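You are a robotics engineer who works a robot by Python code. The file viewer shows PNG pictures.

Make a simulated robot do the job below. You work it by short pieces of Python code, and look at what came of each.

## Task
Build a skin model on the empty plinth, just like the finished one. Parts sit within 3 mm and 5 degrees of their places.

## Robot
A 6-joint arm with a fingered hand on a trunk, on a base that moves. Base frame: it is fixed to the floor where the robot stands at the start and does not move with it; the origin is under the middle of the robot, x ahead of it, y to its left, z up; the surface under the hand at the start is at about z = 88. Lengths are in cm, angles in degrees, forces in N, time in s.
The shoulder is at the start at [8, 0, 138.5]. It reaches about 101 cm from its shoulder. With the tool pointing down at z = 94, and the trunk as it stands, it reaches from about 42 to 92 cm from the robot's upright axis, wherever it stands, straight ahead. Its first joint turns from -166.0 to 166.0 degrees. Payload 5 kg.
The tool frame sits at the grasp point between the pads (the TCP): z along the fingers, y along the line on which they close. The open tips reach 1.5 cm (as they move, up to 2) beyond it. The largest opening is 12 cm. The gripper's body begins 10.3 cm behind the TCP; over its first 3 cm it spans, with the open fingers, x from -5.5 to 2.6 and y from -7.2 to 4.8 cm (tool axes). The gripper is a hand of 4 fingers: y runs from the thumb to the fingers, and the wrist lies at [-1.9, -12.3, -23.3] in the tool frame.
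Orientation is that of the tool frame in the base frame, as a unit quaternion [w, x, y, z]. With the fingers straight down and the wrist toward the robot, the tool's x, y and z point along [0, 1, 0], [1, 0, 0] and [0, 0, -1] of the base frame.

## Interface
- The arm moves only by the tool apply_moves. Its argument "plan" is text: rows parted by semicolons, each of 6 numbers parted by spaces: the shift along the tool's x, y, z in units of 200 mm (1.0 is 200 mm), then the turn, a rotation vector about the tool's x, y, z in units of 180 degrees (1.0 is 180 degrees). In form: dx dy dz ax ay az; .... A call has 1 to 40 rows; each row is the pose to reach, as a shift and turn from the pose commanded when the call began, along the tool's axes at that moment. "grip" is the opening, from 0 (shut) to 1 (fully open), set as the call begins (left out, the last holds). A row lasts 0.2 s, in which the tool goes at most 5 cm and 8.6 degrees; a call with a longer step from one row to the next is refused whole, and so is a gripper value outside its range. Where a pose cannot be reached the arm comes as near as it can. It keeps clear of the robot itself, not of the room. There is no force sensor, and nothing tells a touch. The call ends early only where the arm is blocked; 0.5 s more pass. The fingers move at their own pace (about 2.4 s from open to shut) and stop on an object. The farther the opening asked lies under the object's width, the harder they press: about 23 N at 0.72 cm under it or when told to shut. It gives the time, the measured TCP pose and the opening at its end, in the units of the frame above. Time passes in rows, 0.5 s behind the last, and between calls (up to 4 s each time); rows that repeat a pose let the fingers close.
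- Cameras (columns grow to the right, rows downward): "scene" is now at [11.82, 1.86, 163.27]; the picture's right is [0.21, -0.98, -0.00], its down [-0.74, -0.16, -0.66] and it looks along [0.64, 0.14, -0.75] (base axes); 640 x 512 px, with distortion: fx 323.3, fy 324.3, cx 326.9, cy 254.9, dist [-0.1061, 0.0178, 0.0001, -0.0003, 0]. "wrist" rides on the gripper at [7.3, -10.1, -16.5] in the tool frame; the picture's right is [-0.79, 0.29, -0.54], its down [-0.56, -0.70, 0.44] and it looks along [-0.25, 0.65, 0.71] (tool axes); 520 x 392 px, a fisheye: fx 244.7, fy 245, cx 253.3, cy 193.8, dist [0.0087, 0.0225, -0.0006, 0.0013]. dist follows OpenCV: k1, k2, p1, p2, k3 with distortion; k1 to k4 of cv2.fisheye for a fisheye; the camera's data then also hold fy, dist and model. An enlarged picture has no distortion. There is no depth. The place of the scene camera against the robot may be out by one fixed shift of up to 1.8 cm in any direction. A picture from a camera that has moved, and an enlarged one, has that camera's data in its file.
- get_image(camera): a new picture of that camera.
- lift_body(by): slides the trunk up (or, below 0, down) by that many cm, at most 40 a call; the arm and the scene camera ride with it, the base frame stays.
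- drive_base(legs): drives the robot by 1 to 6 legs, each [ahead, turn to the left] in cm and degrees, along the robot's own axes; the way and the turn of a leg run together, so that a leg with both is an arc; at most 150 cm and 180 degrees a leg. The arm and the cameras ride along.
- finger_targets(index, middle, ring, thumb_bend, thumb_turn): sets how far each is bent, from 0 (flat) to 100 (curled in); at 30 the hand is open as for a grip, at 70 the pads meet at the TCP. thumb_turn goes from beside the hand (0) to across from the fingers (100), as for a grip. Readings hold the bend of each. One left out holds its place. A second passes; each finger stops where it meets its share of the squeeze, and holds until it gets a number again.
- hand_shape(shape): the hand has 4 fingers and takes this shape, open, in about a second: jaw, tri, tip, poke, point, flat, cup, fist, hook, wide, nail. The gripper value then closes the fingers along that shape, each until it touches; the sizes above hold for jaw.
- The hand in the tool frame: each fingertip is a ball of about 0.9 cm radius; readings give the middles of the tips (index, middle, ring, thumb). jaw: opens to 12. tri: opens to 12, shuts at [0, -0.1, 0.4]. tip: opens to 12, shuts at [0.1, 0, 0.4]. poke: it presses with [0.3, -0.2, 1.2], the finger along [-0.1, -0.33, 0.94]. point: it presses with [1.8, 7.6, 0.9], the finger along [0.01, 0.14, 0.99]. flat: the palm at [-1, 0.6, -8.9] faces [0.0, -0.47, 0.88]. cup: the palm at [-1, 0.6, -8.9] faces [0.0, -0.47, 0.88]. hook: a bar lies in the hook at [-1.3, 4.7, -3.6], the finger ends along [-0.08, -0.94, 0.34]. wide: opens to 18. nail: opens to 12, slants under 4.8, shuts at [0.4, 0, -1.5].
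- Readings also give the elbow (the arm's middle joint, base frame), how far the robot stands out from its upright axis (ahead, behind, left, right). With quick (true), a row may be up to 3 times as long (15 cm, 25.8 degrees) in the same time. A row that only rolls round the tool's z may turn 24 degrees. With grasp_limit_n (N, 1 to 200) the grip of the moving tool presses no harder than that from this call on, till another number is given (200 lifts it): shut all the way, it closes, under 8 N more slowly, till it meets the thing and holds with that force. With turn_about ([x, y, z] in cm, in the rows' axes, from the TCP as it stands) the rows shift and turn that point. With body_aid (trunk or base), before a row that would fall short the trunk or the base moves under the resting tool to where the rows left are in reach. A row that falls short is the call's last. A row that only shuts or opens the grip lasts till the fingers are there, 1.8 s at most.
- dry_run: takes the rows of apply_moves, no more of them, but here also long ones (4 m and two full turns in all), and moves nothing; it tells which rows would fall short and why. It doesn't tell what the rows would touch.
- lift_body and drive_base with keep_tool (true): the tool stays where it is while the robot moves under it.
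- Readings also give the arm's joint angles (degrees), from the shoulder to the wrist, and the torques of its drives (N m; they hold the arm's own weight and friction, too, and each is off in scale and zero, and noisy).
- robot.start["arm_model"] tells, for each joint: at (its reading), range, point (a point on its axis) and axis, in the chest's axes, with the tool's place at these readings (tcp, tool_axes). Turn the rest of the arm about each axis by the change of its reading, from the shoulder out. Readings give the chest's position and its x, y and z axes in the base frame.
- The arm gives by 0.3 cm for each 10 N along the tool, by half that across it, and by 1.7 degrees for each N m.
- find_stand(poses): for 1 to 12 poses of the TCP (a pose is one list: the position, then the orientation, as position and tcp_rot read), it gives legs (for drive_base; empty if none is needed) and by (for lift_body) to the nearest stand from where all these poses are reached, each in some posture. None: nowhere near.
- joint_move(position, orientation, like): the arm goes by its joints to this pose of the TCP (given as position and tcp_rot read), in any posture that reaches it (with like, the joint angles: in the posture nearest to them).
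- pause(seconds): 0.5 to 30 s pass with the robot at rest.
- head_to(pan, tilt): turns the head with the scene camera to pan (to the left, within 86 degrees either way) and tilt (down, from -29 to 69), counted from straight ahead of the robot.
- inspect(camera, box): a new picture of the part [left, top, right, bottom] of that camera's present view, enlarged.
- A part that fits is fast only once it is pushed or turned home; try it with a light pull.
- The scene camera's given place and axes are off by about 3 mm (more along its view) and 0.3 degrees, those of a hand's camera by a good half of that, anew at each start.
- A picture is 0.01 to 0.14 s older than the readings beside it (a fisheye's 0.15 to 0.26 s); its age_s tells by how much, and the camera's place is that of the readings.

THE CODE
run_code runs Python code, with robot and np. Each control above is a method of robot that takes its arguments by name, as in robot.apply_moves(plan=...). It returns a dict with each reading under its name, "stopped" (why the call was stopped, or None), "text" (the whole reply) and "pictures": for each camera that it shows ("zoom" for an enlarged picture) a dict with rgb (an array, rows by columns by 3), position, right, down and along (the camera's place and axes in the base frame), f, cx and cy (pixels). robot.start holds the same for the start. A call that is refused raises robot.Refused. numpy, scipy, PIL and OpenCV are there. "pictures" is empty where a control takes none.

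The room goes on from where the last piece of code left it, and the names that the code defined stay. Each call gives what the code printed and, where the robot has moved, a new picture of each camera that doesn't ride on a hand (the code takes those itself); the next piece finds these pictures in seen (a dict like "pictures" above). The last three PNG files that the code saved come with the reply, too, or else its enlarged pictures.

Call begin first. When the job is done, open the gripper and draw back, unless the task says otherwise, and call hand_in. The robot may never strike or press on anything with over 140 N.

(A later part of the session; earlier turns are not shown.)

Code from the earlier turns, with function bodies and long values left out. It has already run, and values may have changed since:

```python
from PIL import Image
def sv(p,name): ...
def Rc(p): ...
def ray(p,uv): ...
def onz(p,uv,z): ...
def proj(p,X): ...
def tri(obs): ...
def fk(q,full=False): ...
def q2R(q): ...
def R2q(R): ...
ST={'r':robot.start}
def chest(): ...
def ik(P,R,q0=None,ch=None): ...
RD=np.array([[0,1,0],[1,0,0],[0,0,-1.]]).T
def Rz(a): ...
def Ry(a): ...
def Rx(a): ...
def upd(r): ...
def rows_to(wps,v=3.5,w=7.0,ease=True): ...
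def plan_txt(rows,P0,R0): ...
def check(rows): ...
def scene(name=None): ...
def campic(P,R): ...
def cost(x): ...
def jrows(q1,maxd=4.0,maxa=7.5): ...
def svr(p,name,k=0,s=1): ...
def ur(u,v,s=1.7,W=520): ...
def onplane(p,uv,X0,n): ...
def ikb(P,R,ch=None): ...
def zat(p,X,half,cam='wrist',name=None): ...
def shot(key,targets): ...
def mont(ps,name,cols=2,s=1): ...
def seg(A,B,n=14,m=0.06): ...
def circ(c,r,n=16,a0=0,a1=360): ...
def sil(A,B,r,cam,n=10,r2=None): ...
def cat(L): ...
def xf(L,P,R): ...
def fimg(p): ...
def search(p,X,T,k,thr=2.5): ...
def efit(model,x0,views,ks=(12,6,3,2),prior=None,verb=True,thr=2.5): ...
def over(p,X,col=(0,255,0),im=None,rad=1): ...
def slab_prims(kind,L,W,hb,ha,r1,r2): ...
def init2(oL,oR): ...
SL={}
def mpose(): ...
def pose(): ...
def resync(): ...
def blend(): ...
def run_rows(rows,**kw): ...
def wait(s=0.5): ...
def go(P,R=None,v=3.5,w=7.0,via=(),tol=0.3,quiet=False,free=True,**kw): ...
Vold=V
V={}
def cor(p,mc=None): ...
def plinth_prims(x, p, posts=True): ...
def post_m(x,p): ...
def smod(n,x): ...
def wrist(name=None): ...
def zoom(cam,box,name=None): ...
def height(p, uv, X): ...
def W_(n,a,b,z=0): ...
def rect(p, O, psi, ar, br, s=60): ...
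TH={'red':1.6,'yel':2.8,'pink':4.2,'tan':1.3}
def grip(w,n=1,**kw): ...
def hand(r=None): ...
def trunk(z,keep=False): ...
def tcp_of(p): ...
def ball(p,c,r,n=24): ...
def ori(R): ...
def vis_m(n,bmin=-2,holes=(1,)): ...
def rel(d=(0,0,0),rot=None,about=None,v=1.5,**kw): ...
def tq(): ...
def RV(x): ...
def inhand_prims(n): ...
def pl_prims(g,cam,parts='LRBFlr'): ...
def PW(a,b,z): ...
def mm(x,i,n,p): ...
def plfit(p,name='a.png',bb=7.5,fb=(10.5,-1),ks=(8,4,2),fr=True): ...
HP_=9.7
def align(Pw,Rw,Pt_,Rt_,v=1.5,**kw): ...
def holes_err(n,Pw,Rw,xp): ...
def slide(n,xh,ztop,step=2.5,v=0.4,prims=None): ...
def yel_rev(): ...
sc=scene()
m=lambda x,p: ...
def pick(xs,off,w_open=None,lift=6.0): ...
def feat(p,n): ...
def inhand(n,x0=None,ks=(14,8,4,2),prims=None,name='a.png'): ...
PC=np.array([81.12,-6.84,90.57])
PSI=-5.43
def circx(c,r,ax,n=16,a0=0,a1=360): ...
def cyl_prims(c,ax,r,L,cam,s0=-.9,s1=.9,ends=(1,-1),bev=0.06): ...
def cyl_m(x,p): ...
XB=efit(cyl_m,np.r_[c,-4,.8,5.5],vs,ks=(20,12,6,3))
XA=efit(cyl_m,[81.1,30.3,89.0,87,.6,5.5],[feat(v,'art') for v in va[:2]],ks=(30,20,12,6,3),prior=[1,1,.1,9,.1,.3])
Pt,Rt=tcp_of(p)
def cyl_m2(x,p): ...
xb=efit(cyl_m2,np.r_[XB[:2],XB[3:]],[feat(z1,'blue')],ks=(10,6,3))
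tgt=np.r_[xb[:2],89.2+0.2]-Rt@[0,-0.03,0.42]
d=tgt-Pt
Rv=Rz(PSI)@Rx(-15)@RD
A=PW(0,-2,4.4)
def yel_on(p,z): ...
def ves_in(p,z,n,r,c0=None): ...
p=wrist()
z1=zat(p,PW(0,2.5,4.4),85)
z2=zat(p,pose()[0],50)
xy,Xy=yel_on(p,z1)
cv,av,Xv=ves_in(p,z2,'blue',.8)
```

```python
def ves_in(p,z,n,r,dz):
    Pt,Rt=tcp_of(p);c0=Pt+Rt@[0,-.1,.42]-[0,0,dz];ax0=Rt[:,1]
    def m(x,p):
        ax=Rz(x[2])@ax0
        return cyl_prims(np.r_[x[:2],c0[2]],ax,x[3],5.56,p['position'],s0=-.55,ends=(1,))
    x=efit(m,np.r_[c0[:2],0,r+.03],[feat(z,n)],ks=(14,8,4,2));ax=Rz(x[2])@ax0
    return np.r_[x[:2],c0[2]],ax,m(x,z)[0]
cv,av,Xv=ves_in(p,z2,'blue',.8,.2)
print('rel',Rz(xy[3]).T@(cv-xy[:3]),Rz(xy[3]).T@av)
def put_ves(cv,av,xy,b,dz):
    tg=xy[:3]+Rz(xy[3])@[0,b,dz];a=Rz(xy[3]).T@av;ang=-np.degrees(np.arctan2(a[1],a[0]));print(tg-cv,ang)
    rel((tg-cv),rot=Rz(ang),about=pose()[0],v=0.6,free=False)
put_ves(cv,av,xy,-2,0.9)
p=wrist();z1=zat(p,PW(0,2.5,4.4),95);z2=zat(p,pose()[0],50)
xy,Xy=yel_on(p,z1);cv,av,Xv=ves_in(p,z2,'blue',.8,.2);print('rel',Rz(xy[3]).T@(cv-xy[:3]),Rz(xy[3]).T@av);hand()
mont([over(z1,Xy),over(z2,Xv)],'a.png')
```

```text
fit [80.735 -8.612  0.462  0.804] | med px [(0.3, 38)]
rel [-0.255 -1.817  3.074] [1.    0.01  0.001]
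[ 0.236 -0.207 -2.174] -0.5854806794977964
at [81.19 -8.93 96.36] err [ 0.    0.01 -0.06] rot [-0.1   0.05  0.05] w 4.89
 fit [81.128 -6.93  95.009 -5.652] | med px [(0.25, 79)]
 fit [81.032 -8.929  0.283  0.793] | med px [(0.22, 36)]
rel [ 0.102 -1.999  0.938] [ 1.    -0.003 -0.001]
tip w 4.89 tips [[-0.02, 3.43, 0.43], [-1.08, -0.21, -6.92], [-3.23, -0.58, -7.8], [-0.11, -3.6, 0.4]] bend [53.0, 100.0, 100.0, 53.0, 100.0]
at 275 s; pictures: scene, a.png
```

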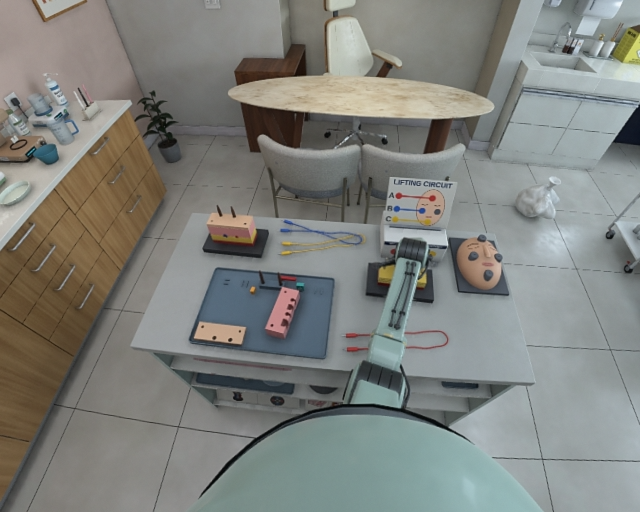

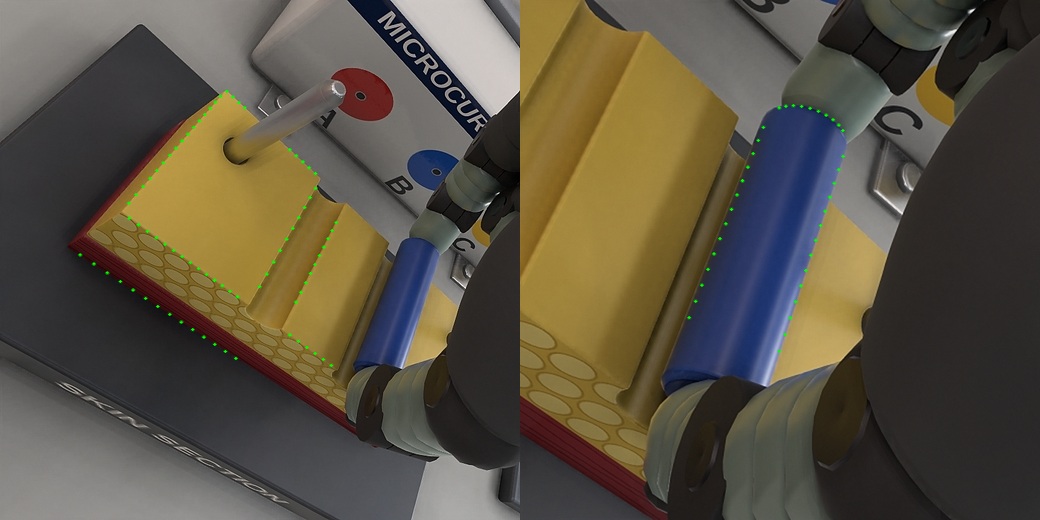

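```python
rel(Rz(PSI)@[-0.05,0,-0.97],v=0.2,free=False);hand()
grip(6.4);hand()
rel([0,0,1.5],v=0.5,quiet=True);rel([0,0.5,7.0],v=1.2)
go(pose()[0]+[-3,-3,0],Rz(PSI)@RD)
p=wrist();z1=zat(p,PW(0,0,4.4),75)
def yel_full(p,z):
    W,L=5.6,15
    P=[seg((-W/2,L/2,0),(W/2,L/2,0),16),seg((W/2,L/2,0),(W/2,3.1,0),12),seg((-W/2,L/2,0),(-W/2,3.1,0),14),seg((-W/2,1.3,0),(-W/2,-.9,0),6),seg((W/2,1.3,0),(W/2,-.9,0),6),seg((-2.4,2.9,0),(2.6,2.9,0),10)]
    m=lambda x,p:xf(P,x[:3],Rz(x[3]));return efit(m,np.r_[PW(0,0,4.4),PSI],[z],ks=(8,4,2),prior=[1,1,.05,2])
xy=yel_full(p,z1)
def ves_on(z,n,b,r,xy):
    m=lambda x,p:cyl_prims(xy[:3]+Rz(xy[3])@[x[0],x[1],-.08],Rz(xy[3]+x[2])@[1,0,0],x[3],x[4],p['position'])
    x=efit(m,[0,b,0,r,5.55],[feat(z,n)],ks=(14,8,4,2));return m(x,z)[0]
z2=zat(p,PW(0,-2,4.4),38);Xv=ves_on(z2,'blue',-2,.8,xy)
mont([z1,over(z2,Xv)],'a.png')
```

```text
at [81.18 -8.9  95.51] err [0.04 0.04 0.06] rot [-0.03 -0.04 -0.02] w 4.89
tip w 4.89 tips [[-0.02, 3.43, 0.43], [-1.08, -0.21, -6.92], [-3.23, -0.58, -7.8], [-0.11, -3.6, 0.4]] bend [53.0, 100.0, 100.0, 53.0, 100.0]
tip w 6.47 tips [[-0.09, 4.09, 0.45], [-1.24, -0.4, -5.58], [-3.29, -0.8, -6.62], [-0.05, -4.11, 0.4]] bend [48.0, 93.0, 95.0, 48.0, 100.0]
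at [ 81.12  -8.45 103.99] err [-0.02 -0.02  0.  ] rot [-0.08  0.04  0.04] w 6.47
at [ 78.02 -11.39 104.01] err [-0.12  0.04  0.02] rot [ 0.23 -0.25 -0.08] w 6.5
 fit [81.009 -6.961 94.921 -5.766] | med px [(0.07, 62)]
 fit [ 0.342 -2.052  0.052  0.834  5.242] | med px [(0.14, 40)]
at 285 s; pictures: scene, a.png
```

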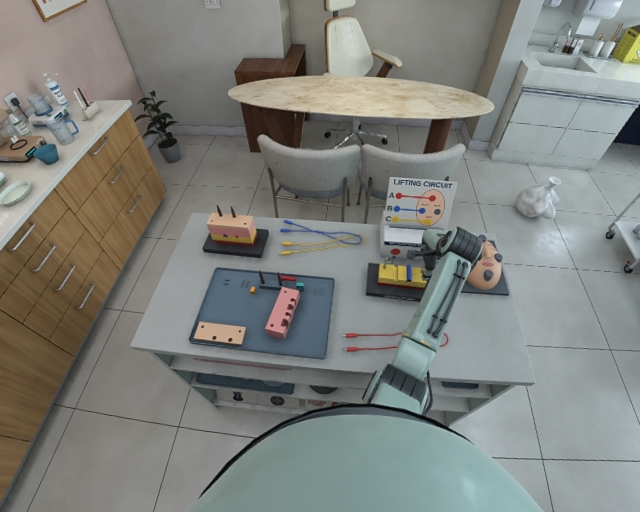

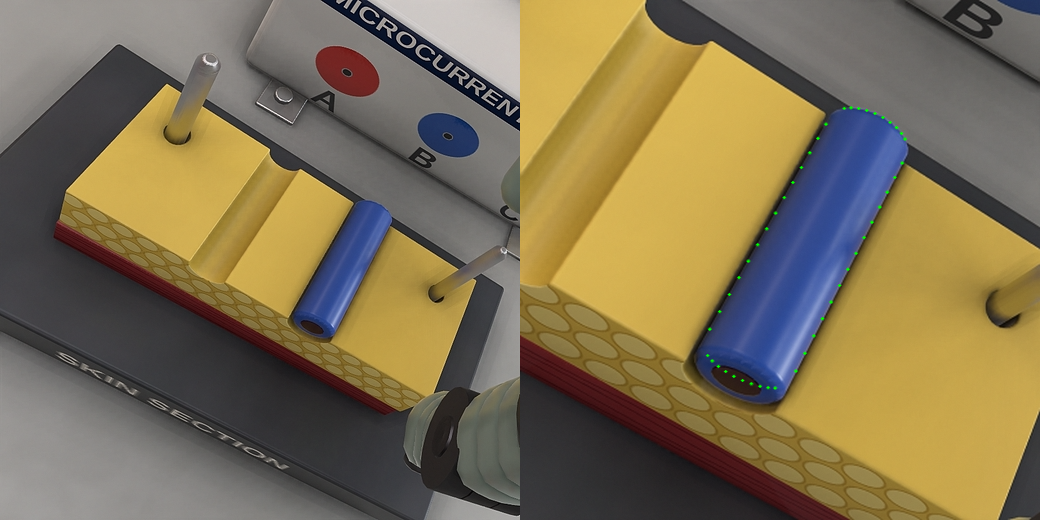

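```python
for zz in (-.1,0): print(Rz(xy[3]).T@(onz(z2,(217.5,381),xy[2]+zz)[0]-xy[:3]))
hX=[tri([(V['E']['hair'],a),(V['D']['hair'],b)]) for a,b in (((243,104),(402,79)),((381,219),(345,261)))]
hv=[tri([(Vold['E']['hair'],a),(Vold['D']['hair'],b)]) for a,b in (((243,104),(402,79)),((381,219),(345,261)))]
print(hv)
grip(6.2)
Rv=Rz(XA[3])@Rx(10)@RD
print(Rv[:,2])
go(XA[:3]+[0,0,11.5],Rv,via=[([77,10,106],Rz(50)@RD)],v=2.5)
p=wrist();Pt,Rt=tcp_of(p);z1=zat(p,XA[:3]+[-1,0,3],75)
sc=scene();mont([z1,zat(sc,XA[:3]+[0,-1,9],45,'scene')],'a.png')
Image.fromarray(rect(V['B']['art'],np.r_[XA[:2],89.1],XA[3],(-6,5),(-4,5),45)).save('b.png')
```

```text
[-2.613 -2.092 -0.1  ]
[-2.653 -2.074  0.   ]
[(array([78.451, 38.579, 96.766]), [0.045, 0.045]), (array([78.141, 32.542, 96.704]), [0.037, 0.037])]
[-0.173  0.016 -0.985]
Traceback (most recent call last):
  File "code57", line 9, in <module>
    go(XA[:3]+[0,0,11.5],Rv,via=[([77,10,106],Rz(50)@RD)],v=2.5)
    ~~^^^^^^^^^^^^^^^^^^^^^^^^^^^^^^^^^^^^^^^^^^^^^^^^^^^^^^^^^^
  File "code26", line 23, in go
    if e>tol: raise RuntimeError('IK fails %.2f %s'%(e,q))
              ^^^^^^^^^^^^^^^^^^^^^^^^^^^^^^^^^^^^^^^^^^^^
RuntimeError: IK fails 0.63 [ -6.546  59.729   0.     11.947  39.037 -77.152 -88.165]
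at 286 s; pictures: scene
```

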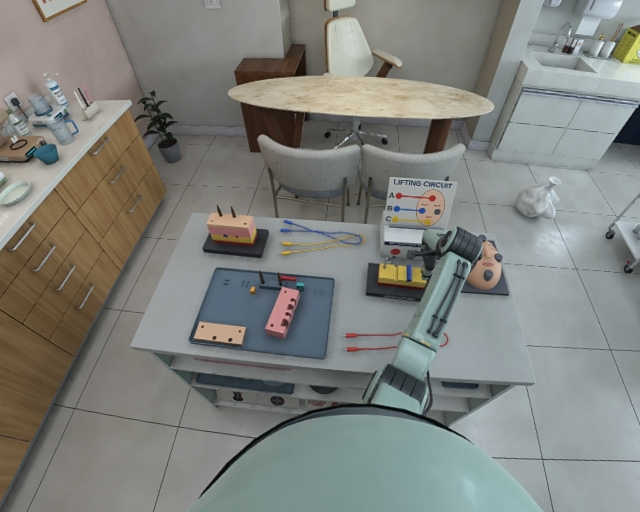

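```python
c_,C_=chest();Rv=Rz(XA[3])@Rx(6)@RD
for cz in (136,139,142,145,148):
    print(cz,[(lambda s:(round(s[1],1),int(s[0][3]),int(s[0][5]),int(s[2][2][2])))(ikb(np.array(P,float),R,(np.array([c_[0],c_[1],cz]),C_))) for P,R in ((XA[:3]+[0,0,.9],Rv),(XA[:3]+[0,0,12],Rv),([77,10,105],Rz(50)@RD),(PW(0,2,14),Rz(PSI)@RD),(PW(0,2,5),Rz(PSI)@RD))])
go([76,6,106],Rz(20)@RD)
trunk(142,keep=True);resync()
go(XA[:3]+[0,0,11.5],Rv,via=[([78,16,104],Rz(55)@RD)],v=2.5)
p=wrist();Pt,Rt=tcp_of(p);z1=zat(p,XA[:3]+[-1,0,4],75)
sc=scene();mont([z1,zat(sc,XA[:3]+[0,-1,9],45,'scene')],'a.png')
Image.fromarray(rect(V['B']['art'],np.r_[XA[:2],89.1],XA[3],(-6,5),(-4,5),45)).save('b.png')
```

```text
136 [(0.0, 49, -95, 112), (0.0, 60, -107, 114), (0.0, 96, -112, 106), (0.0, 97, -99, 106), (0.0, 92, -87, 103)]
139 [(0.0, 43, -91, 115), (0.0, 58, -104, 116), (0.0, 95, -109, 108), (0.0, 95, -95, 108), (0.0, 90, -83, 105)]
142 [(0.0, 36, -86, 118), (0.0, 55, -101, 118), (0.0, 94, -106, 110), (0.0, 94, -91, 110), (0.0, 87, -79, 107)]
145 [(0.0, 24, -79, 123), (0.0, 52, -97, 121), (0.0, 92, -103, 112), (0.0, 92, -87, 112), (0.0, 84, -74, 110)]
148 [(0.7, 11, -71, 129), (0.0, 47, -94, 124), (0.0, 89, -99, 114), (0.0, 90, -83, 114), (0.0, 80, -70, 113)]
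at [ 75.97   6.02 106.  ] err [-0.03  0.02  0.  ] rot [ 0.    0.   -0.05] w 6.19
trunk [9.1, 13.35, 142.15] [75.99, 6.01, 105.99]
at [ 80.96  30.75 100.41] err [-0.21  0.1  -0.11] rot [-0.26  0.21  0.01] w 6.19
at 295 s; pictures: scene, a.png, b.png
```

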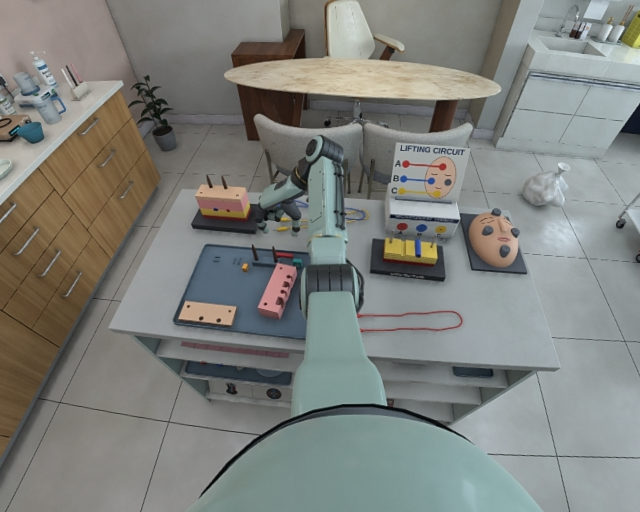

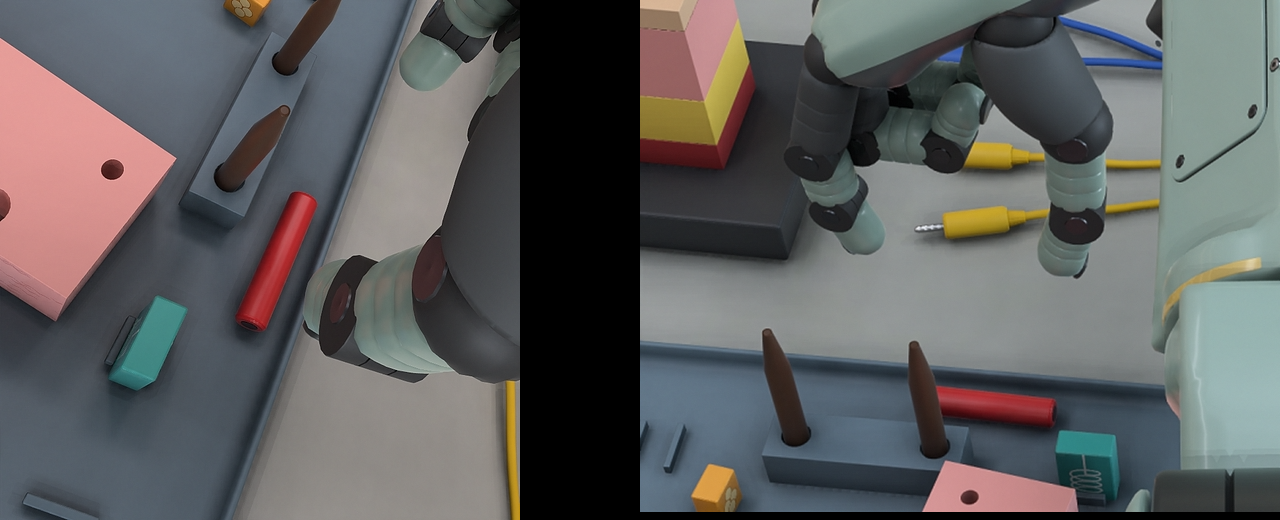

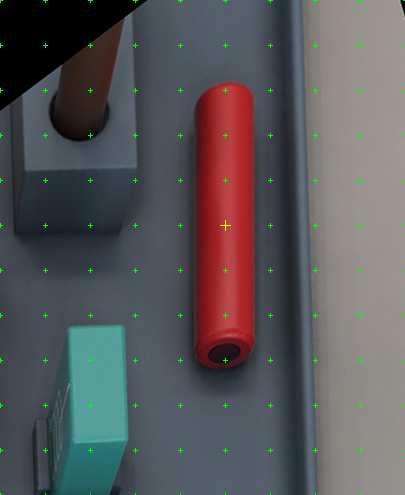

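```python
rel([0,0,-5.0],v=1.2)
p=wrist();Pt,Rt=tcp_of(p);z1=zat(p,XA[:3]+[0,0,1],55)
def cyl_m3(x,p): return cyl_prims(np.r_[x[:2],89.0],Rz(x[2])@[1,0,0],x[3],x[4],p['position'])
xa=efit(cyl_m3,np.r_[XA[:2],XA[3:]],[feat(z1,'art')],ks=(10,6,3));im=over(z1,cyl_m3(xa,z1)[0])
tgt=np.r_[xa[:2],89.33]-Rt@[0,-0.03,0.46];d=tgt-Pt;print(d,Pt,ori(Rt))
tq();rel(d+[0,0,1.5],v=0.8);rel([0,0,-1.5],v=0.3,free=False);hand();tq()
p=wrist();z2=zat(p,pose()[0],55)
grip(0,n=4,grasp_limit_n=6);hand()
p=wrist();z3=zat(p,pose()[0],55)
mont([im,z2,z3],'a.png',3,0.85)
```

```text
at [81.09 30.7  95.41] err [ 0.03  0.   -0.06] rot [-0.13  0.1   0.01] w 6.19
 fit [81.141 30.789 84.79   0.649  5.574] | med px [(0.18, 43)]
[ 0.086 -0.034 -5.673] [81.108 30.851 95.461] [ 6.19  0.27 84.63]
torques [0.01, 21.92, -0.38, 9.88, 1.86, 0.02, -0.43]
at [81.17 30.63 91.31] err [ 0.01 -0.03  0.04] rot [-0.1   0.08 -0.23] w 6.19
at [81.3  30.66 89.96] err [0.14 0.   0.18] rot [-0.07  0.06 -0.17] w 6.19
tip w 6.19 tips [[-0.02, 3.98, 0.53], [-1.12, -0.42, -5.5], [-3.3, -0.82, -6.47], [0.0, -4.1, 0.43]] bend [49.0, 93.0, 95.0, 49.0, 100.0]
torques [0.24, 21.45, -0.08, 8.23, 1.51, 0.13, -0.47]
tip w 5.23 tips [[-0.02, 3.48, 0.52], [-1.17, -0.35, -6.73], [-3.34, -0.72, -7.45], [0.01, -3.58, 0.33]] bend [52.0, 99.0, 100.0, 52.0, 100.0]
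at 303 s; pictures: scene, a.png
```

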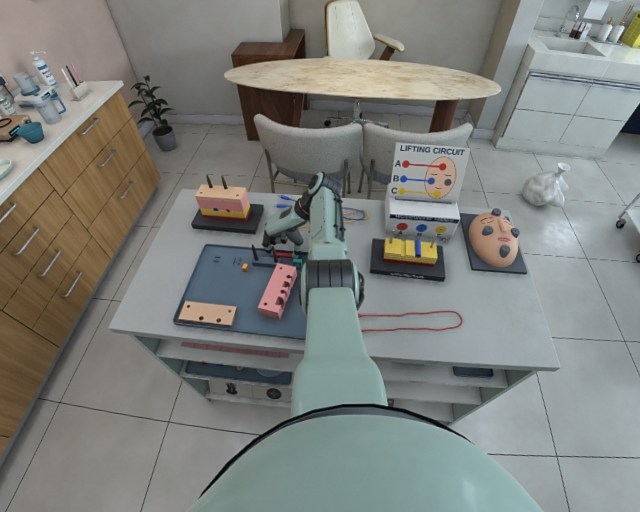

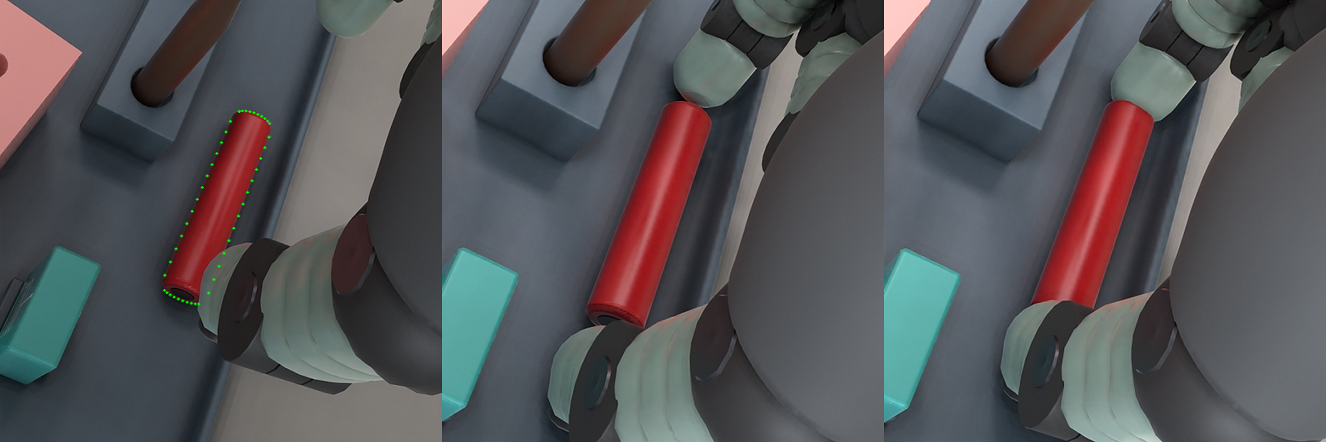

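```python
rel([0,0,0.8],v=0.3,quiet=True);hand();p=wrist();z2=zat(p,pose()[0],55)
rel([0,0,2.5],v=0.6);hand();p=wrist();z3=zat(p,pose()[0],55)
mont([z2,z3],'a.png',2,0.85)
```

```text
tip w 5.22 tips [[-0.02, 3.48, 0.52], [-1.15, -0.23, -6.94], [-3.31, -0.66, -7.81], [0.01, -3.58, 0.33]] bend [52.0, 100.0, 100.0, 52.0, 100.0]
at [81.09 30.53 93.16] err [-0.06 -0.11  0.08] rot [-0.06 -0.05 -0.04] w 5.22
tip w 5.22 tips [[-0.02, 3.48, 0.52], [-1.15, -0.23, -6.94], [-3.31, -0.66, -7.81], [0.01, -3.58, 0.33]] bend [52.0, 100.0, 100.0, 52.0, 100.0]
at 307 s; pictures: scene, a.png
```

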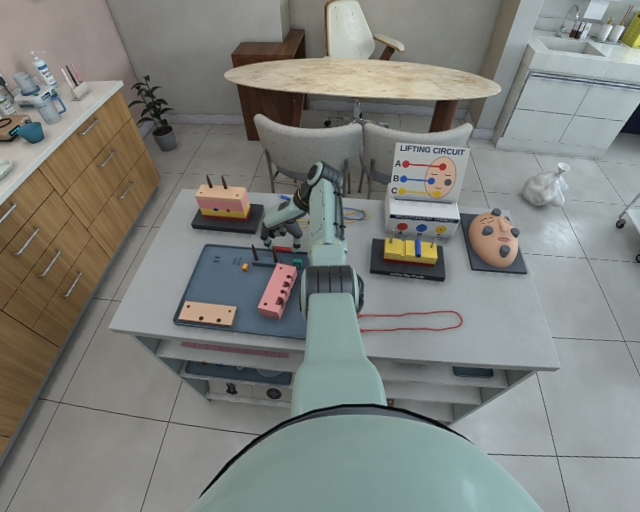

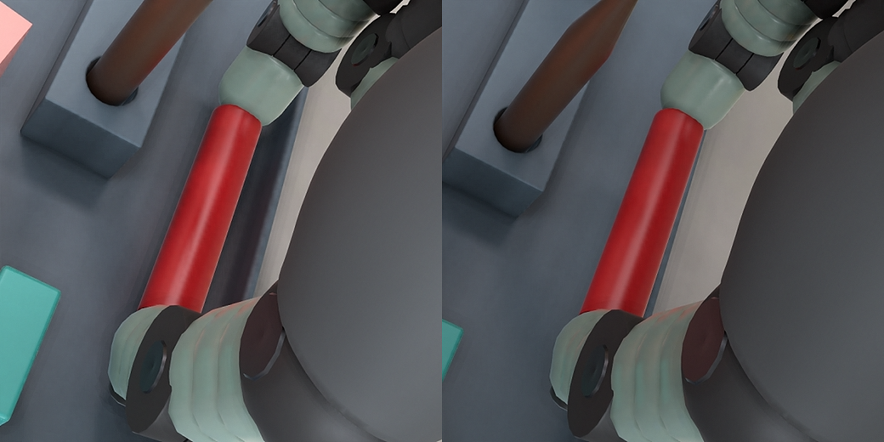

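```python
Rv=Rz(PSI)@Rx(6)@RD;A=PW(0,2.2,4.4)
P0,R0=pose()
go(A+[0,-0.05,3.6],Rv,v=2,w=5,via=[(P0+[0,0,8.5],R0),([79,14,103],Rz(40)@Rx(6)@RD),(A+[0,0,8.8],Rv)])
hand()
def yel_on2(p,z):
    W,L=5.6,15
    P=[seg((-W/2,L/2,0),(W/2,L/2,0),16),seg((W/2,L/2,0),(W/2,6.6,0),4),seg((W/2,4.6,0),(W/2,3.1,0),5),seg((-W/2,L/2,0),(-W/2,3.1,0),14),seg((-2.4,2.9,0),(2.6,2.9,0),10),seg((-W/2,7.5,-4.4),(-W/2,3,-4.4),10)]
    m=lambda x,p:xf(P,x[:3],Rz(x[3]));x=efit(m,np.r_[PW(0,0,4.4),PSI],[z],ks=(8,4,2),prior=[1,1,.03,.3]);return x,m(x,0)[0]
p=wrist();z1=zat(p,PW(0,4,4.4),75);z2=zat(p,pose()[0],50)
xy,Xy=yel_on2(p,z1);cv,av,Xv=ves_in(p,z2,'art',.6,.35)
print('rel',Rz(xy[3]).T@(cv-xy[:3]),Rz(xy[3]).T@av,'tcp',Rz(xy[3]).T@(tcp_of(p)[0]-xy[:3]))
mont([over(z1,Xy),over(z2,Xv)],'a.png')
```

```text
at [81.45 -4.86 98.52] err [ 0.12 -0.16 -0.05] rot [-0.16 -0.04  0.15] w 5.22
tip w 5.22 tips [[-0.02, 3.48, 0.52], [-1.15, -0.23, -6.94], [-3.31, -0.66, -7.81], [0.01, -3.58, 0.33]] bend [52.0, 100.0, 100.0, 52.0, 100.0]
 fit [81.112 -6.862 94.981 -5.595] | med px [(0.25, 59)]
 fit [81.343 -4.545  0.456  0.641] | med px [(0.09, 38)]
rel [0.004 2.328 2.709] [ 1.     0.015 -0.001] tcp [0.102 2.205 3.477]
at 314 s; pictures: scene, a.png
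```

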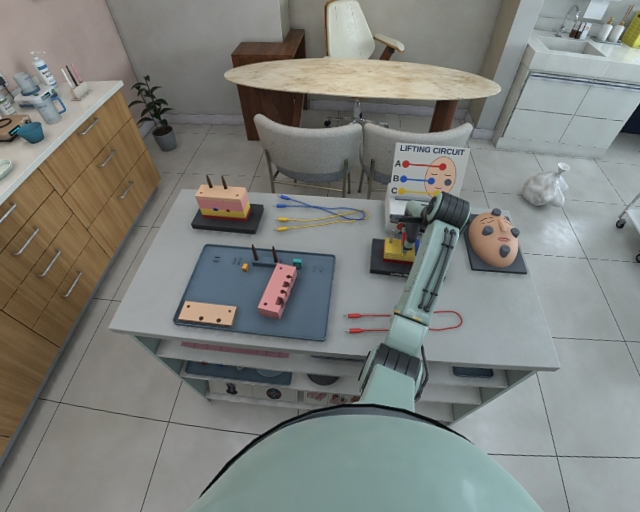

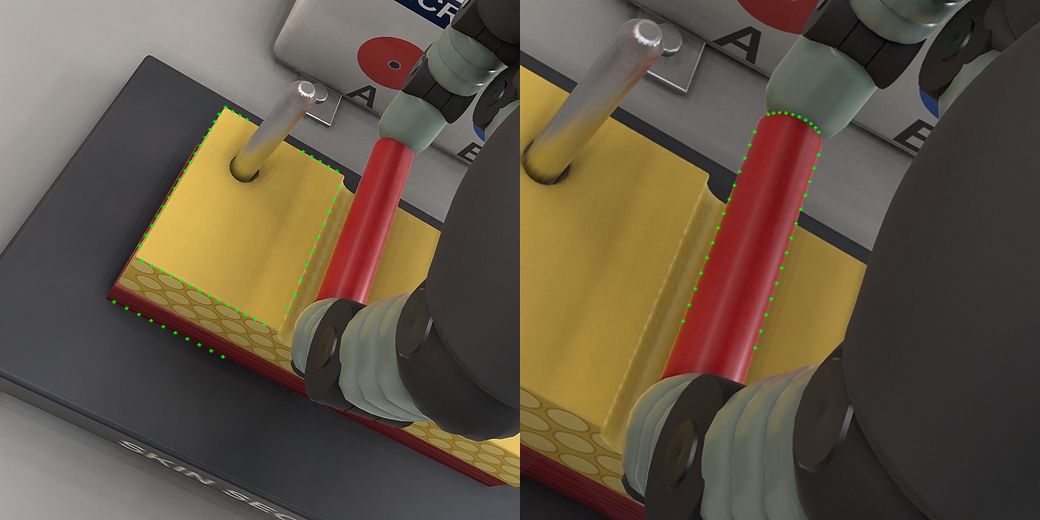

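```python
put_ves(cv+Rz(PSI)@[0.03,0,0],av,xy,2.2,0.9)
p=wrist();z1=zat(p,PW(0,4,4.4),85);z2=zat(p,pose()[0],50)
xy,Xy=yel_on2(p,z1);cv,av,Xv=ves_in(p,z2,'art',.6,.35);r_=Rz(xy[3]).T@(cv-xy[:3]);print('rel',r_,Rz(xy[3]).T@av)
rel(Rz(PSI)@np.clip([-0.03-r_[0],2.2-r_[1],-r_[2]-0.04],[-.15,-.15,-1.1],[.15,.15,0]),v=0.2,free=False);hand()
grip(6.3);hand()
rel([0,0,1.5],v=0.5,quiet=True);rel([0,0,7.0],v=1.2)
go(PW(-3,-4.5,13.5),Rz(PSI)@RD)
p=wrist();z1=zat(p,PW(0,0,4.4),75);xy=yel_full(p,z1)
z2=zat(p,PW(0,0,4.4),45)
Image.fromarray(rect(z2,xy[:3]-[0,0,.08],xy[3],(-3.6,3.6),(-4,4),110)).save('a.png')
```

```text
[-0.046 -0.124 -1.809] -0.8556126676341402
at [81.36 -4.77 96.62] err [ 0.05  0.09 -0.13] rot [-0.04  0.1   0.01] w 5.22
 fit [80.955 -6.867 95.358 -5.65 ] | med px [(0.16, 59)]
 fit [81.247 -4.616  0.448  0.637] | med px [(0.11, 38)]
rel [0.069 2.269 0.588] [ 1.    -0.001 -0.003]
at [81.24 -4.85 96.07] err [ 0.04  0.07 -0.05] rot [-0.04  0.1   0.01] w 5.22
tip w 5.22 tips [[-0.02, 3.48, 0.52], [-1.15, -0.23, -6.94], [-3.31, -0.66, -7.81], [0.01, -3.58, 0.33]] bend [52.0, 100.0, 100.0, 52.0, 100.0]
tip w 6.28 tips [[0.05, 4.01, 0.55], [-1.23, -0.51, -5.56], [-3.31, -0.75, -6.55], [0.03, -4.18, 0.31]] bend [49.0, 93.0, 95.0, 49.0, 100.0]
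at [ 81.36  -4.78 104.51] err [ 0.13  0.14 -0.08] rot [-0.12  0.18 -0.05] w 6.26
at [ 77.8  -10.92 104.13] err [0.09 0.12 0.06] rot [0.17 0.15 0.  ] w 6.26
 fit [81.07  -6.886 94.739 -5.718] | med px [(0.08, 62)]
at 325 s; pictures: scene, a.png
```

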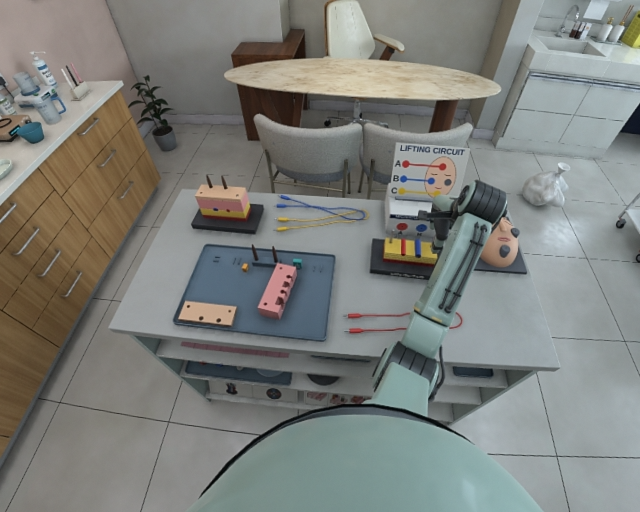

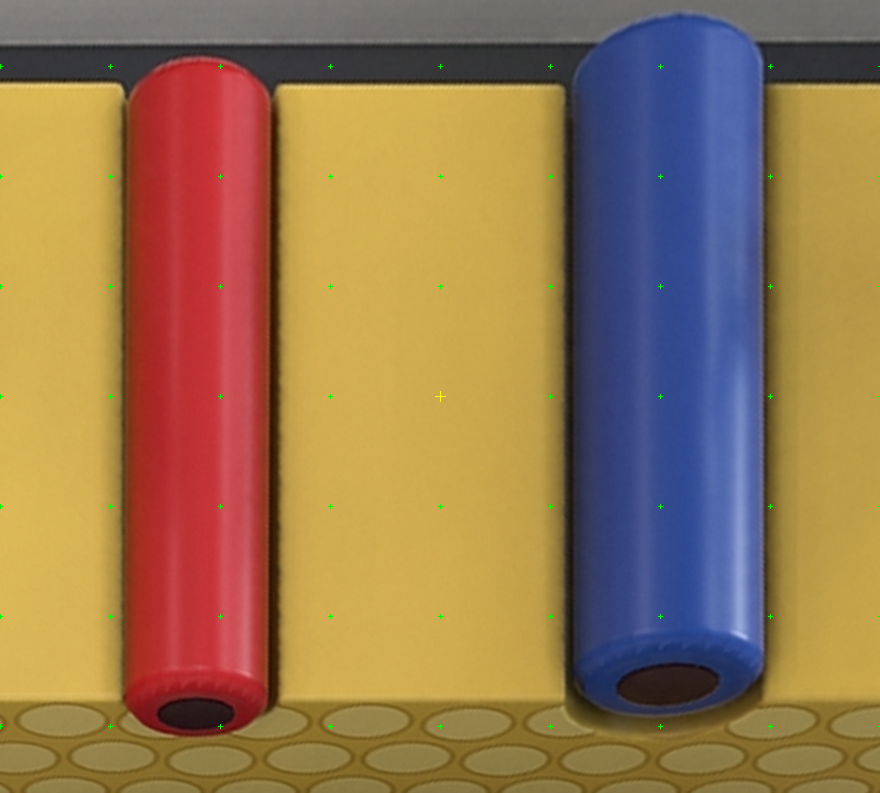

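```python
grip(7.4);hand()
Rv=Rz(PSI)@Rx(-15)@RD
go(PW(0,-2,4.4+4),Rv,via=[(PW(0,-1.5,13.3),Rv)],v=1.5)
def yel_on(p,z):
    W,L=5.6,15
    P=[seg((-W/2,L/2,0),(W/2,L/2,0),16),seg((W/2,L/2,0),(W/2,6.6,0),4),seg((W/2,4.4,0),(W/2,3.3,0),5),seg((-W/2,L/2,0),(-W/2,3.1,0),14),seg((W/2,1.2,0),(W/2,-.9,0),8),seg((-W/2,1.3,0),(-W/2,-.9,0),6)]
    m=lambda x,p:xf(P,np.r_[x[:2],94.95],Rz(x[2]));x=efit(m,np.r_[PC[:2],PSI-.2],[z],ks=(8,4,2),prior=[1,1,.3]);return np.r_[x[:2],94.95,x[2]],m(x,0)[0]
def look():
    p=wrist();z1=zat(p,PW(0,2.5,4.4),95);xy,_=yel_on(p,z1);Pt,Rt=tcp_of(p);t=np.mean([ST['r']['fingertips'][0]],0)
    print('index rel',Rz(xy[3]).T@(Pt+Rt@t-xy[:3]))
    z2=zat(p,PW(0,-.5,4.4),62)
    return xy,Rz(xy[3]).T@(Pt+Rt@t-xy[:3]),rect(z2,xy[:3]-[0,0,.08],xy[3],(-3.6,4.4),(-4,4),65)
xy,ti,im0=look()
rel(Rz(PSI)@[4.4-ti[0],-2-ti[1],0.2-ti[2]],v=0.7)
xy,ti,im1=look()
rel(Rz(PSI)@[3.78-ti[0],0,0],v=0.15,free=False)
xy,ti,im2=look()
mont([im1,im2],'a.png')
```

```text
tip w 7.2 tips [[0.02, 4.6, 0.48], [-1.23, -0.51, -5.56], [-3.31, -0.75, -6.55], [0.04, -4.63, 0.3]] bend [45.0, 93.0, 95.0, 46.0, 100.0]
at [80.97 -8.82 98.9 ] err [ 0.04  0.01 -0.07] rot [0.19 0.1  0.02] w 7.2
 fit [81.104 -6.652 -5.666] | med px [(0.23, 49)]
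index rel [ 4.525 -2.194  3.624]
at [80.88 -8.63 95.49] err [ 0.05 -0.01 -0.04] rot [0.15 0.08 0.01] w 7.2
 fit [81.043 -6.631 -5.68 ] | med px [(0.37, 46)]
index rel [ 4.607 -2.056 -0.022]
at [80.07 -8.54 95.51] err [ 0.05  0.01 -0.01] rot [ 0.06  0.13 -0.08] w 7.2
 fit [81.078 -6.867 -5.733] | med px [(0.14, 53)]
index rel [ 3.729 -1.709  0.048]
at 333 s; pictures: scene, a.png
```

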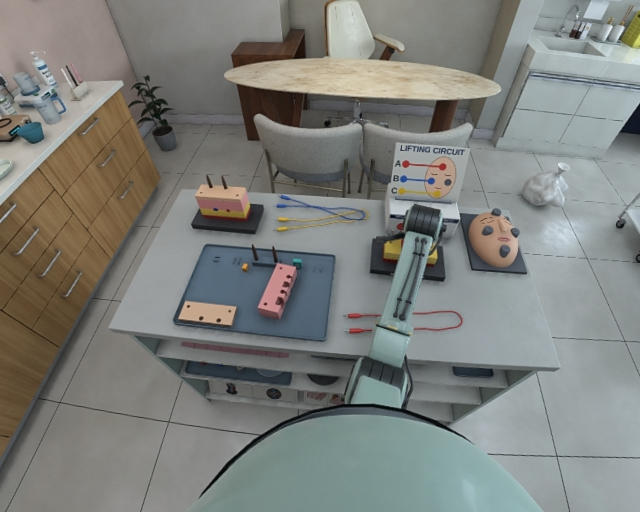

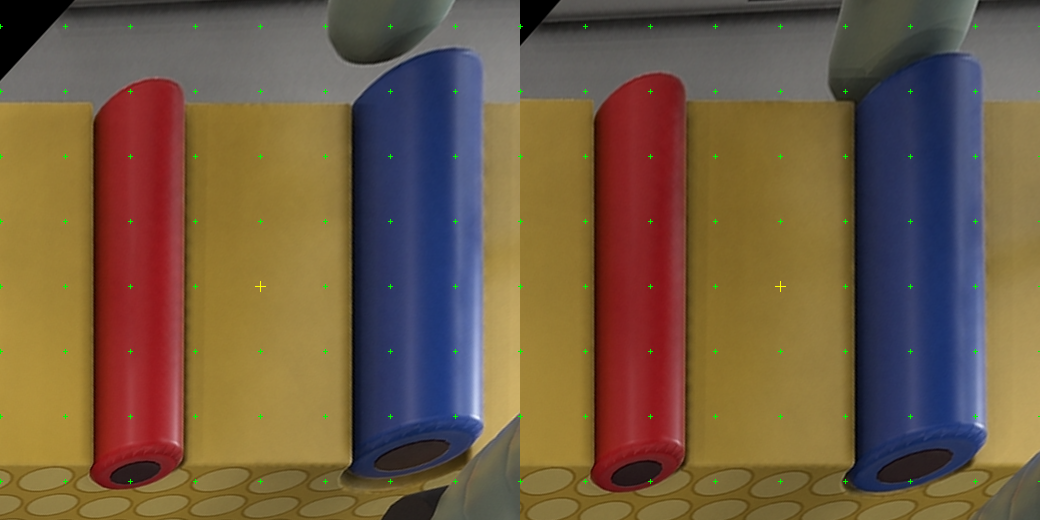

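```python
rel(Rz(PSI)@[0.7,0,0],v=0.4,quiet=True);rel([0,0,8.7],v=1.2)
go([74,8,104],Rz(30)@RD)
upd(robot.hand_shape(shape='tri'));grip(6.8,grasp_limit_n=200)
trunk(152,keep=True);resync()
x=SL['pink'];Rg=Rz(x[3])@RD
go(W_('pink',0,0.15,4.5),Rg,via=[([69,24,101],Rz(65)@RD)],v=2.5)
p=wrist();z2=zat(p,W_('pink',0,3,0),85)
m=lambda x,p:xf(vis_m('pink',-3)+[seg((-1.2,5.4,0),(-1.2,3,0),8),circ((-1.85,1.2,0),.625,10,-70,100)],x[:3],Rz(x[3]))
xk=efit(m,x,[z2],ks=(12,8,4,2),prior=[2,2,.1,9]);hand()
mont([over(z2,m(xk,0)[0])],'a.png',1)
```

```text
at [ 80.68  -8.7  104.1 ] err [-0.06 -0.08 -0.11] rot [0.12 0.04 0.11] w 7.2
at [ 73.94   7.9  103.95] err [-0.06 -0.1  -0.05] rot [-0.02 -0.26 -0.1 ] w 7.2
trunk [9.17, 13.34, 151.79] [73.99, 7.92, 104.02]
at [67.59 30.37 97.11] err [0.03 0.04 0.02] rot [-0.13 -0.1   0.04] w 6.83
 fit [67.557 30.47  92.605 77.737] | med px [(0.07, 84)]
tri w 6.83 tips [[1.09, 4.31, 0.51], [-1.17, 4.3, 0.46], [-3.26, -0.83, -6.52], [-0.05, -4.4, 0.4]] bend [47.0, 47.0, 95.0, 47.0, 100.0]
at 349 s; pictures: scene, a.png
```

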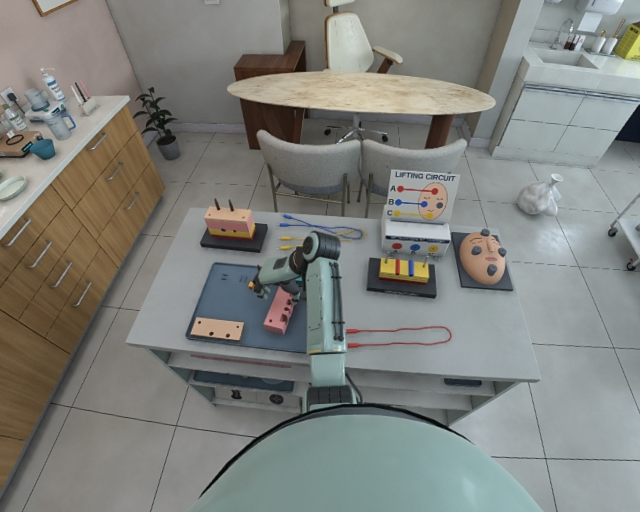

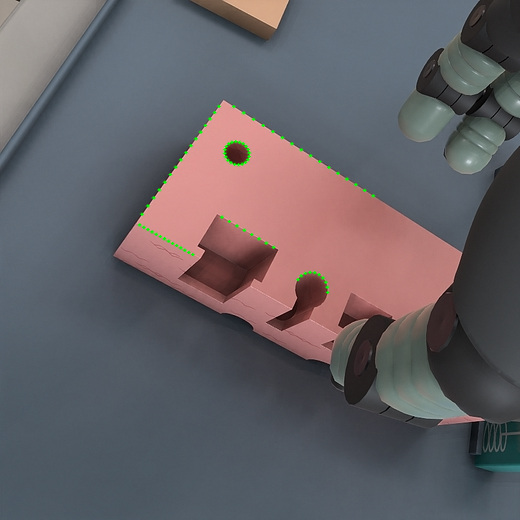

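```python
pick(xk,[0.03,0.12,-1.35],lift=7)
xh,Pw,Rw,p=inhand('pink',np.array([0,-0.12,1.2,0,0,0]),ks=(16,10,5,2))
```

```text
d [-0.027  0.014 -5.852]
at [67.51 30.41 93.8 ] err [-0.04  0.05  0.05] rot [-0.06 -0.05  0.12] w 6.83
at [67.45 30.46 91.25] err [-0.09  0.08 -0.02] rot [-0.04 -0.03  0.08] w 6.83
tri w 6.83 tips [[1.09, 4.31, 0.51], [-1.17, 4.3, 0.46], [-3.26, -0.83, -6.52], [-0.05, -4.4, 0.4]] bend [47.0, 47.0, 95.0, 47.0, 100.0]
tri w 4.8 tips [[1.09, 3.22, 0.45], [-1.06, 3.32, 0.59], [-3.26, -0.49, -7.75], [-0.03, -3.6, 0.48]] bend [54.0, 54.0, 100.0, 55.0, 100.0]
at [67.57 30.44 98.3 ] err [0.02 0.07 0.04] rot [-0.02  0.06  0.06] w 4.79
tri w 4.79 tips [[1.18, 3.27, 0.52], [-1.06, 3.32, 0.59], [-3.26, -0.49, -7.75], [-0.03, -3.6, 0.48]] bend [54.0, 54.0, 100.0, 55.0, 100.0]
 fit [-0.115 -0.188  1.276  0.756 -0.257  0.082] | med px [(0.1, 93), (0.2, 19), (0.07, 19)]
 world [67.713 30.425 99.501] [ 0.81 -0.14 77.92]
at 358 s; pictures: scene, a.png
```

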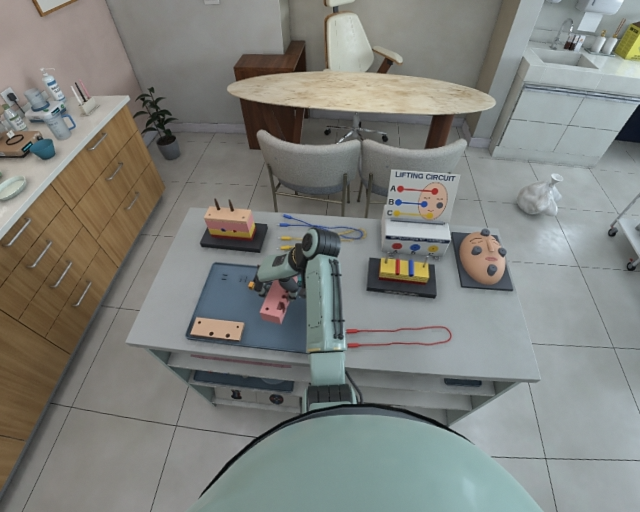

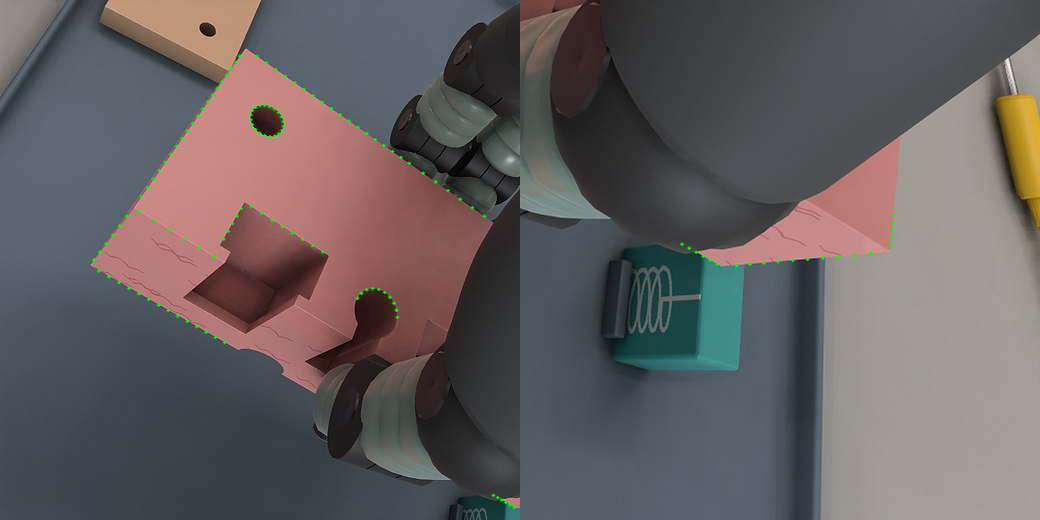

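```python
go(PW(-4.0,0.15,HP_+2.92+1.2),Rz(PSI)@RD,v=2.2,w=4.5,via=[([67,22,100],Rz(70)@RD),([70,10,103.5],Rz(40)@RD)])
xh,Pw,Rw,p=inhand('pink',xh,ks=(10,6,3,2),name='b.png');xp=plfit(p,'c.png',bb=8.3)
align(Pw,Rw,xp[:3]+[0,0,HP_+TH['pink']+0.4],Rz(xp[3]))
xh,Pw,Rw,p=inhand('pink',xh,ks=(8,4,2),name='b.png');xp=plfit(p,'c.png',bb=9.5,fb=(10.5,-7));he=holes_err('pink',Pw,Rw,xp)
```

```text
at [ 77.06  -6.33 104.19] err [-0.09 -0.02 -0.2 ] rot [0.01 0.16 0.  ] w 4.72
 fit [-0.113 -0.263  1.272  1.612  0.337  0.583] | med px [(0.12, 92), (0.36, 15), (0.46, 21)]
 world [ 77.087  -6.431 105.491] [ 1.64  0.32 -4.64]
 fit [81.253 -6.766 90.584 -5.274] | med px [(0.14, 50), (0.07, 28)]
 shift [ 4.165 -0.335 -0.607] turn [-1.67 -0.18 -0.63]
at [ 81.4   -6.71 103.55] err [ 0.09 -0.02 -0.19] rot [ 0.28 -0.03  0.15] w 4.72
 fit [-0.097 -0.275  1.239  1.363 -0.046  0.265] | med px [(0.12, 89), (0.13, 14), (0.45, 21)]
 world [ 81.102  -6.809 104.837] [ 0.14 -0.4  -5.55]
 fit [81.094 -6.768 90.522 -5.453] | med px [(0.26, 48), (0.43, 32)]
 hole bottoms rel. to post feet [[0.051, -0.032, 10.137], [0.032, -0.032, 10.109]]
at 366 s; pictures: scene, b.png, c.png
```

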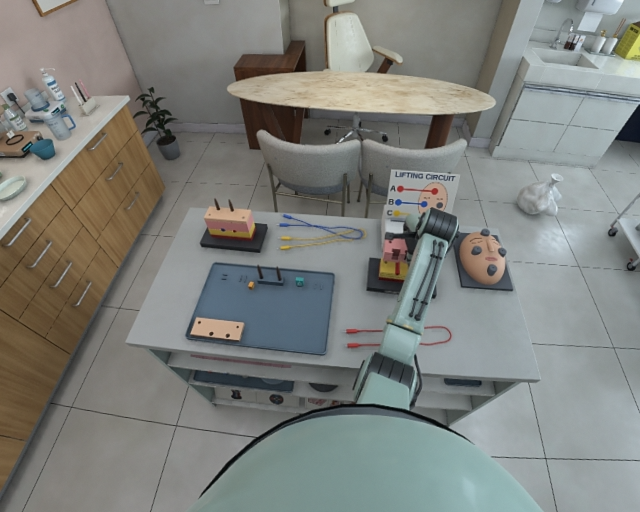

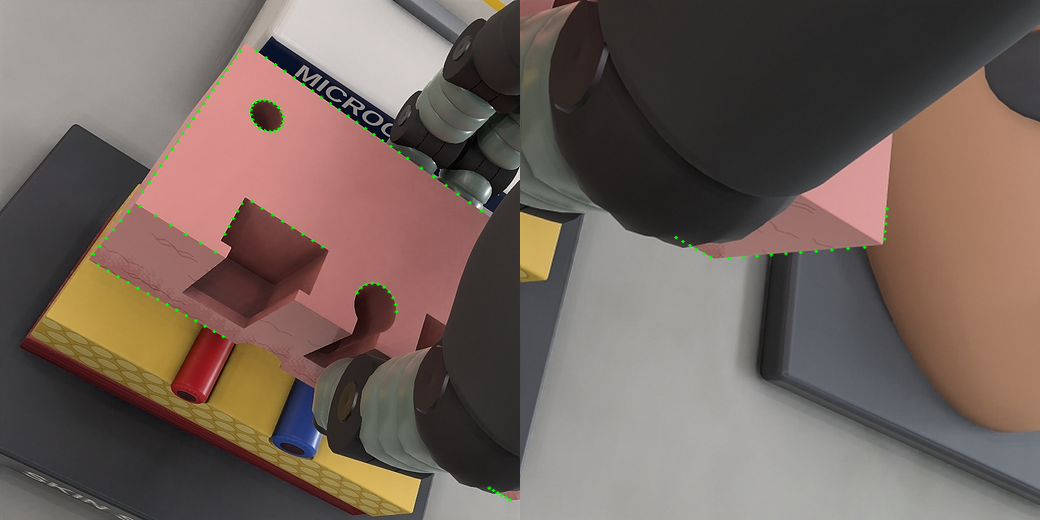

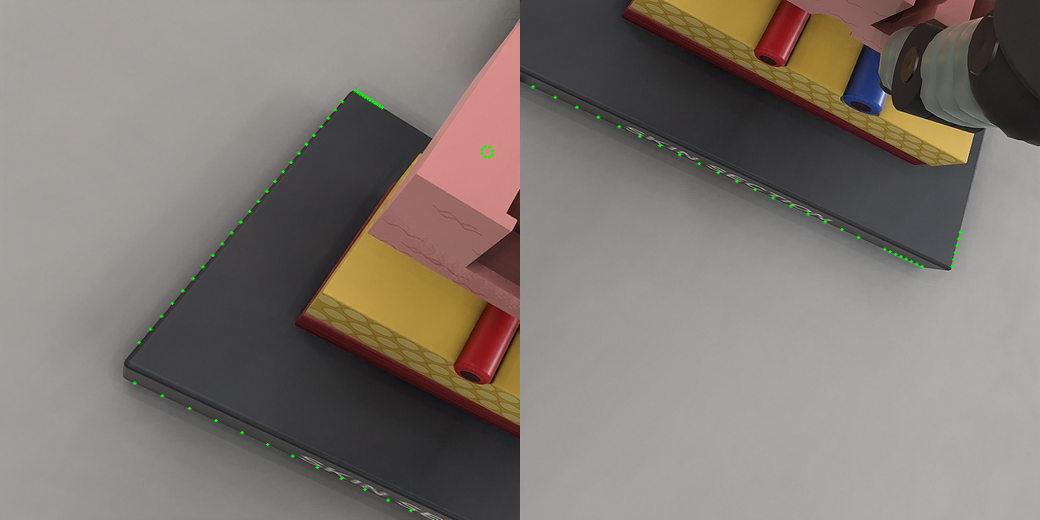

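```python
tq();rel([-0.02,0.02,-1.0],v=0.2,free=False);tq()
ok=slide('pink',xh,90.57+1.6+2.8+4.2+0.0,step=1.7,v=0.3);print(ok)
```

```text
torques [0.38, 19.6, 0.12, 13.03, 1.08, 1.58, -0.41]
at [ 81.29  -6.74 102.62] err [-0.01 -0.07 -0.08] rot [ 0.22 -0.02  0.12] w 4.72
torques [-0.75, 19.19, 0.27, 12.87, 1.49, 1.52, -0.39]
 fit [-0.101 -0.229  1.25   0.58  -0.063  0.118] | med px [(0.2, 87), (0.31, 19), (0.36, 21)]
 world [ 81.085  -6.752 103.936] [-0.61 -0.44 -5.64]
at [ 81.29  -6.63 100.84] err [-0.01  0.04 -0.16] rot [ 0.14 -0.1   0.12] w 4.78
torques [-0.66, 18.41, -0.03, 12.74, 1.69, 1.35, -0.41]
 fit [-0.098 -0.268  1.242  1.081 -0.016  0.182] | med px [(0.11, 91), (0.24, 17), (0.25, 21)]
 world [ 80.983  -6.87  102.176] [-0.2  -0.36 -5.6 ]
at [81.34 -6.62 99.37] err [0.04 0.05 0.07] rot [ 0.14 -0.1   0.2 ] w 4.78
torques [-1.45, 18.24, 0.53, 12.42, 1.64, 1.34, -0.29]
 fit [-0.101 -0.258  1.242  1.307  0.073 -0.135] | med px [(0.12, 91), (0.13, 14), (0.32, 20)]
 world [ 81.118  -6.922 100.515] [ 0.05 -0.29 -5.9 ]
at [81.3  -6.67 97.95] err [-0.    0.   -0.01] rot [ 0.14 -0.1   0.2 ] w 4.78
torques [-1.04, 17.71, -0.02, 12.23, 1.61, 1.17, -0.32]
 fit [-0.09  -0.267  1.231  1.368  0.142 -0.149] | med px [(0.11, 87), (0.09, 14), (0.06, 21)]
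 world [81.087 -6.893 99.108] [ 0.07 -0.15 -5.93]
True
at 375 s; pictures: scene, b.png
```

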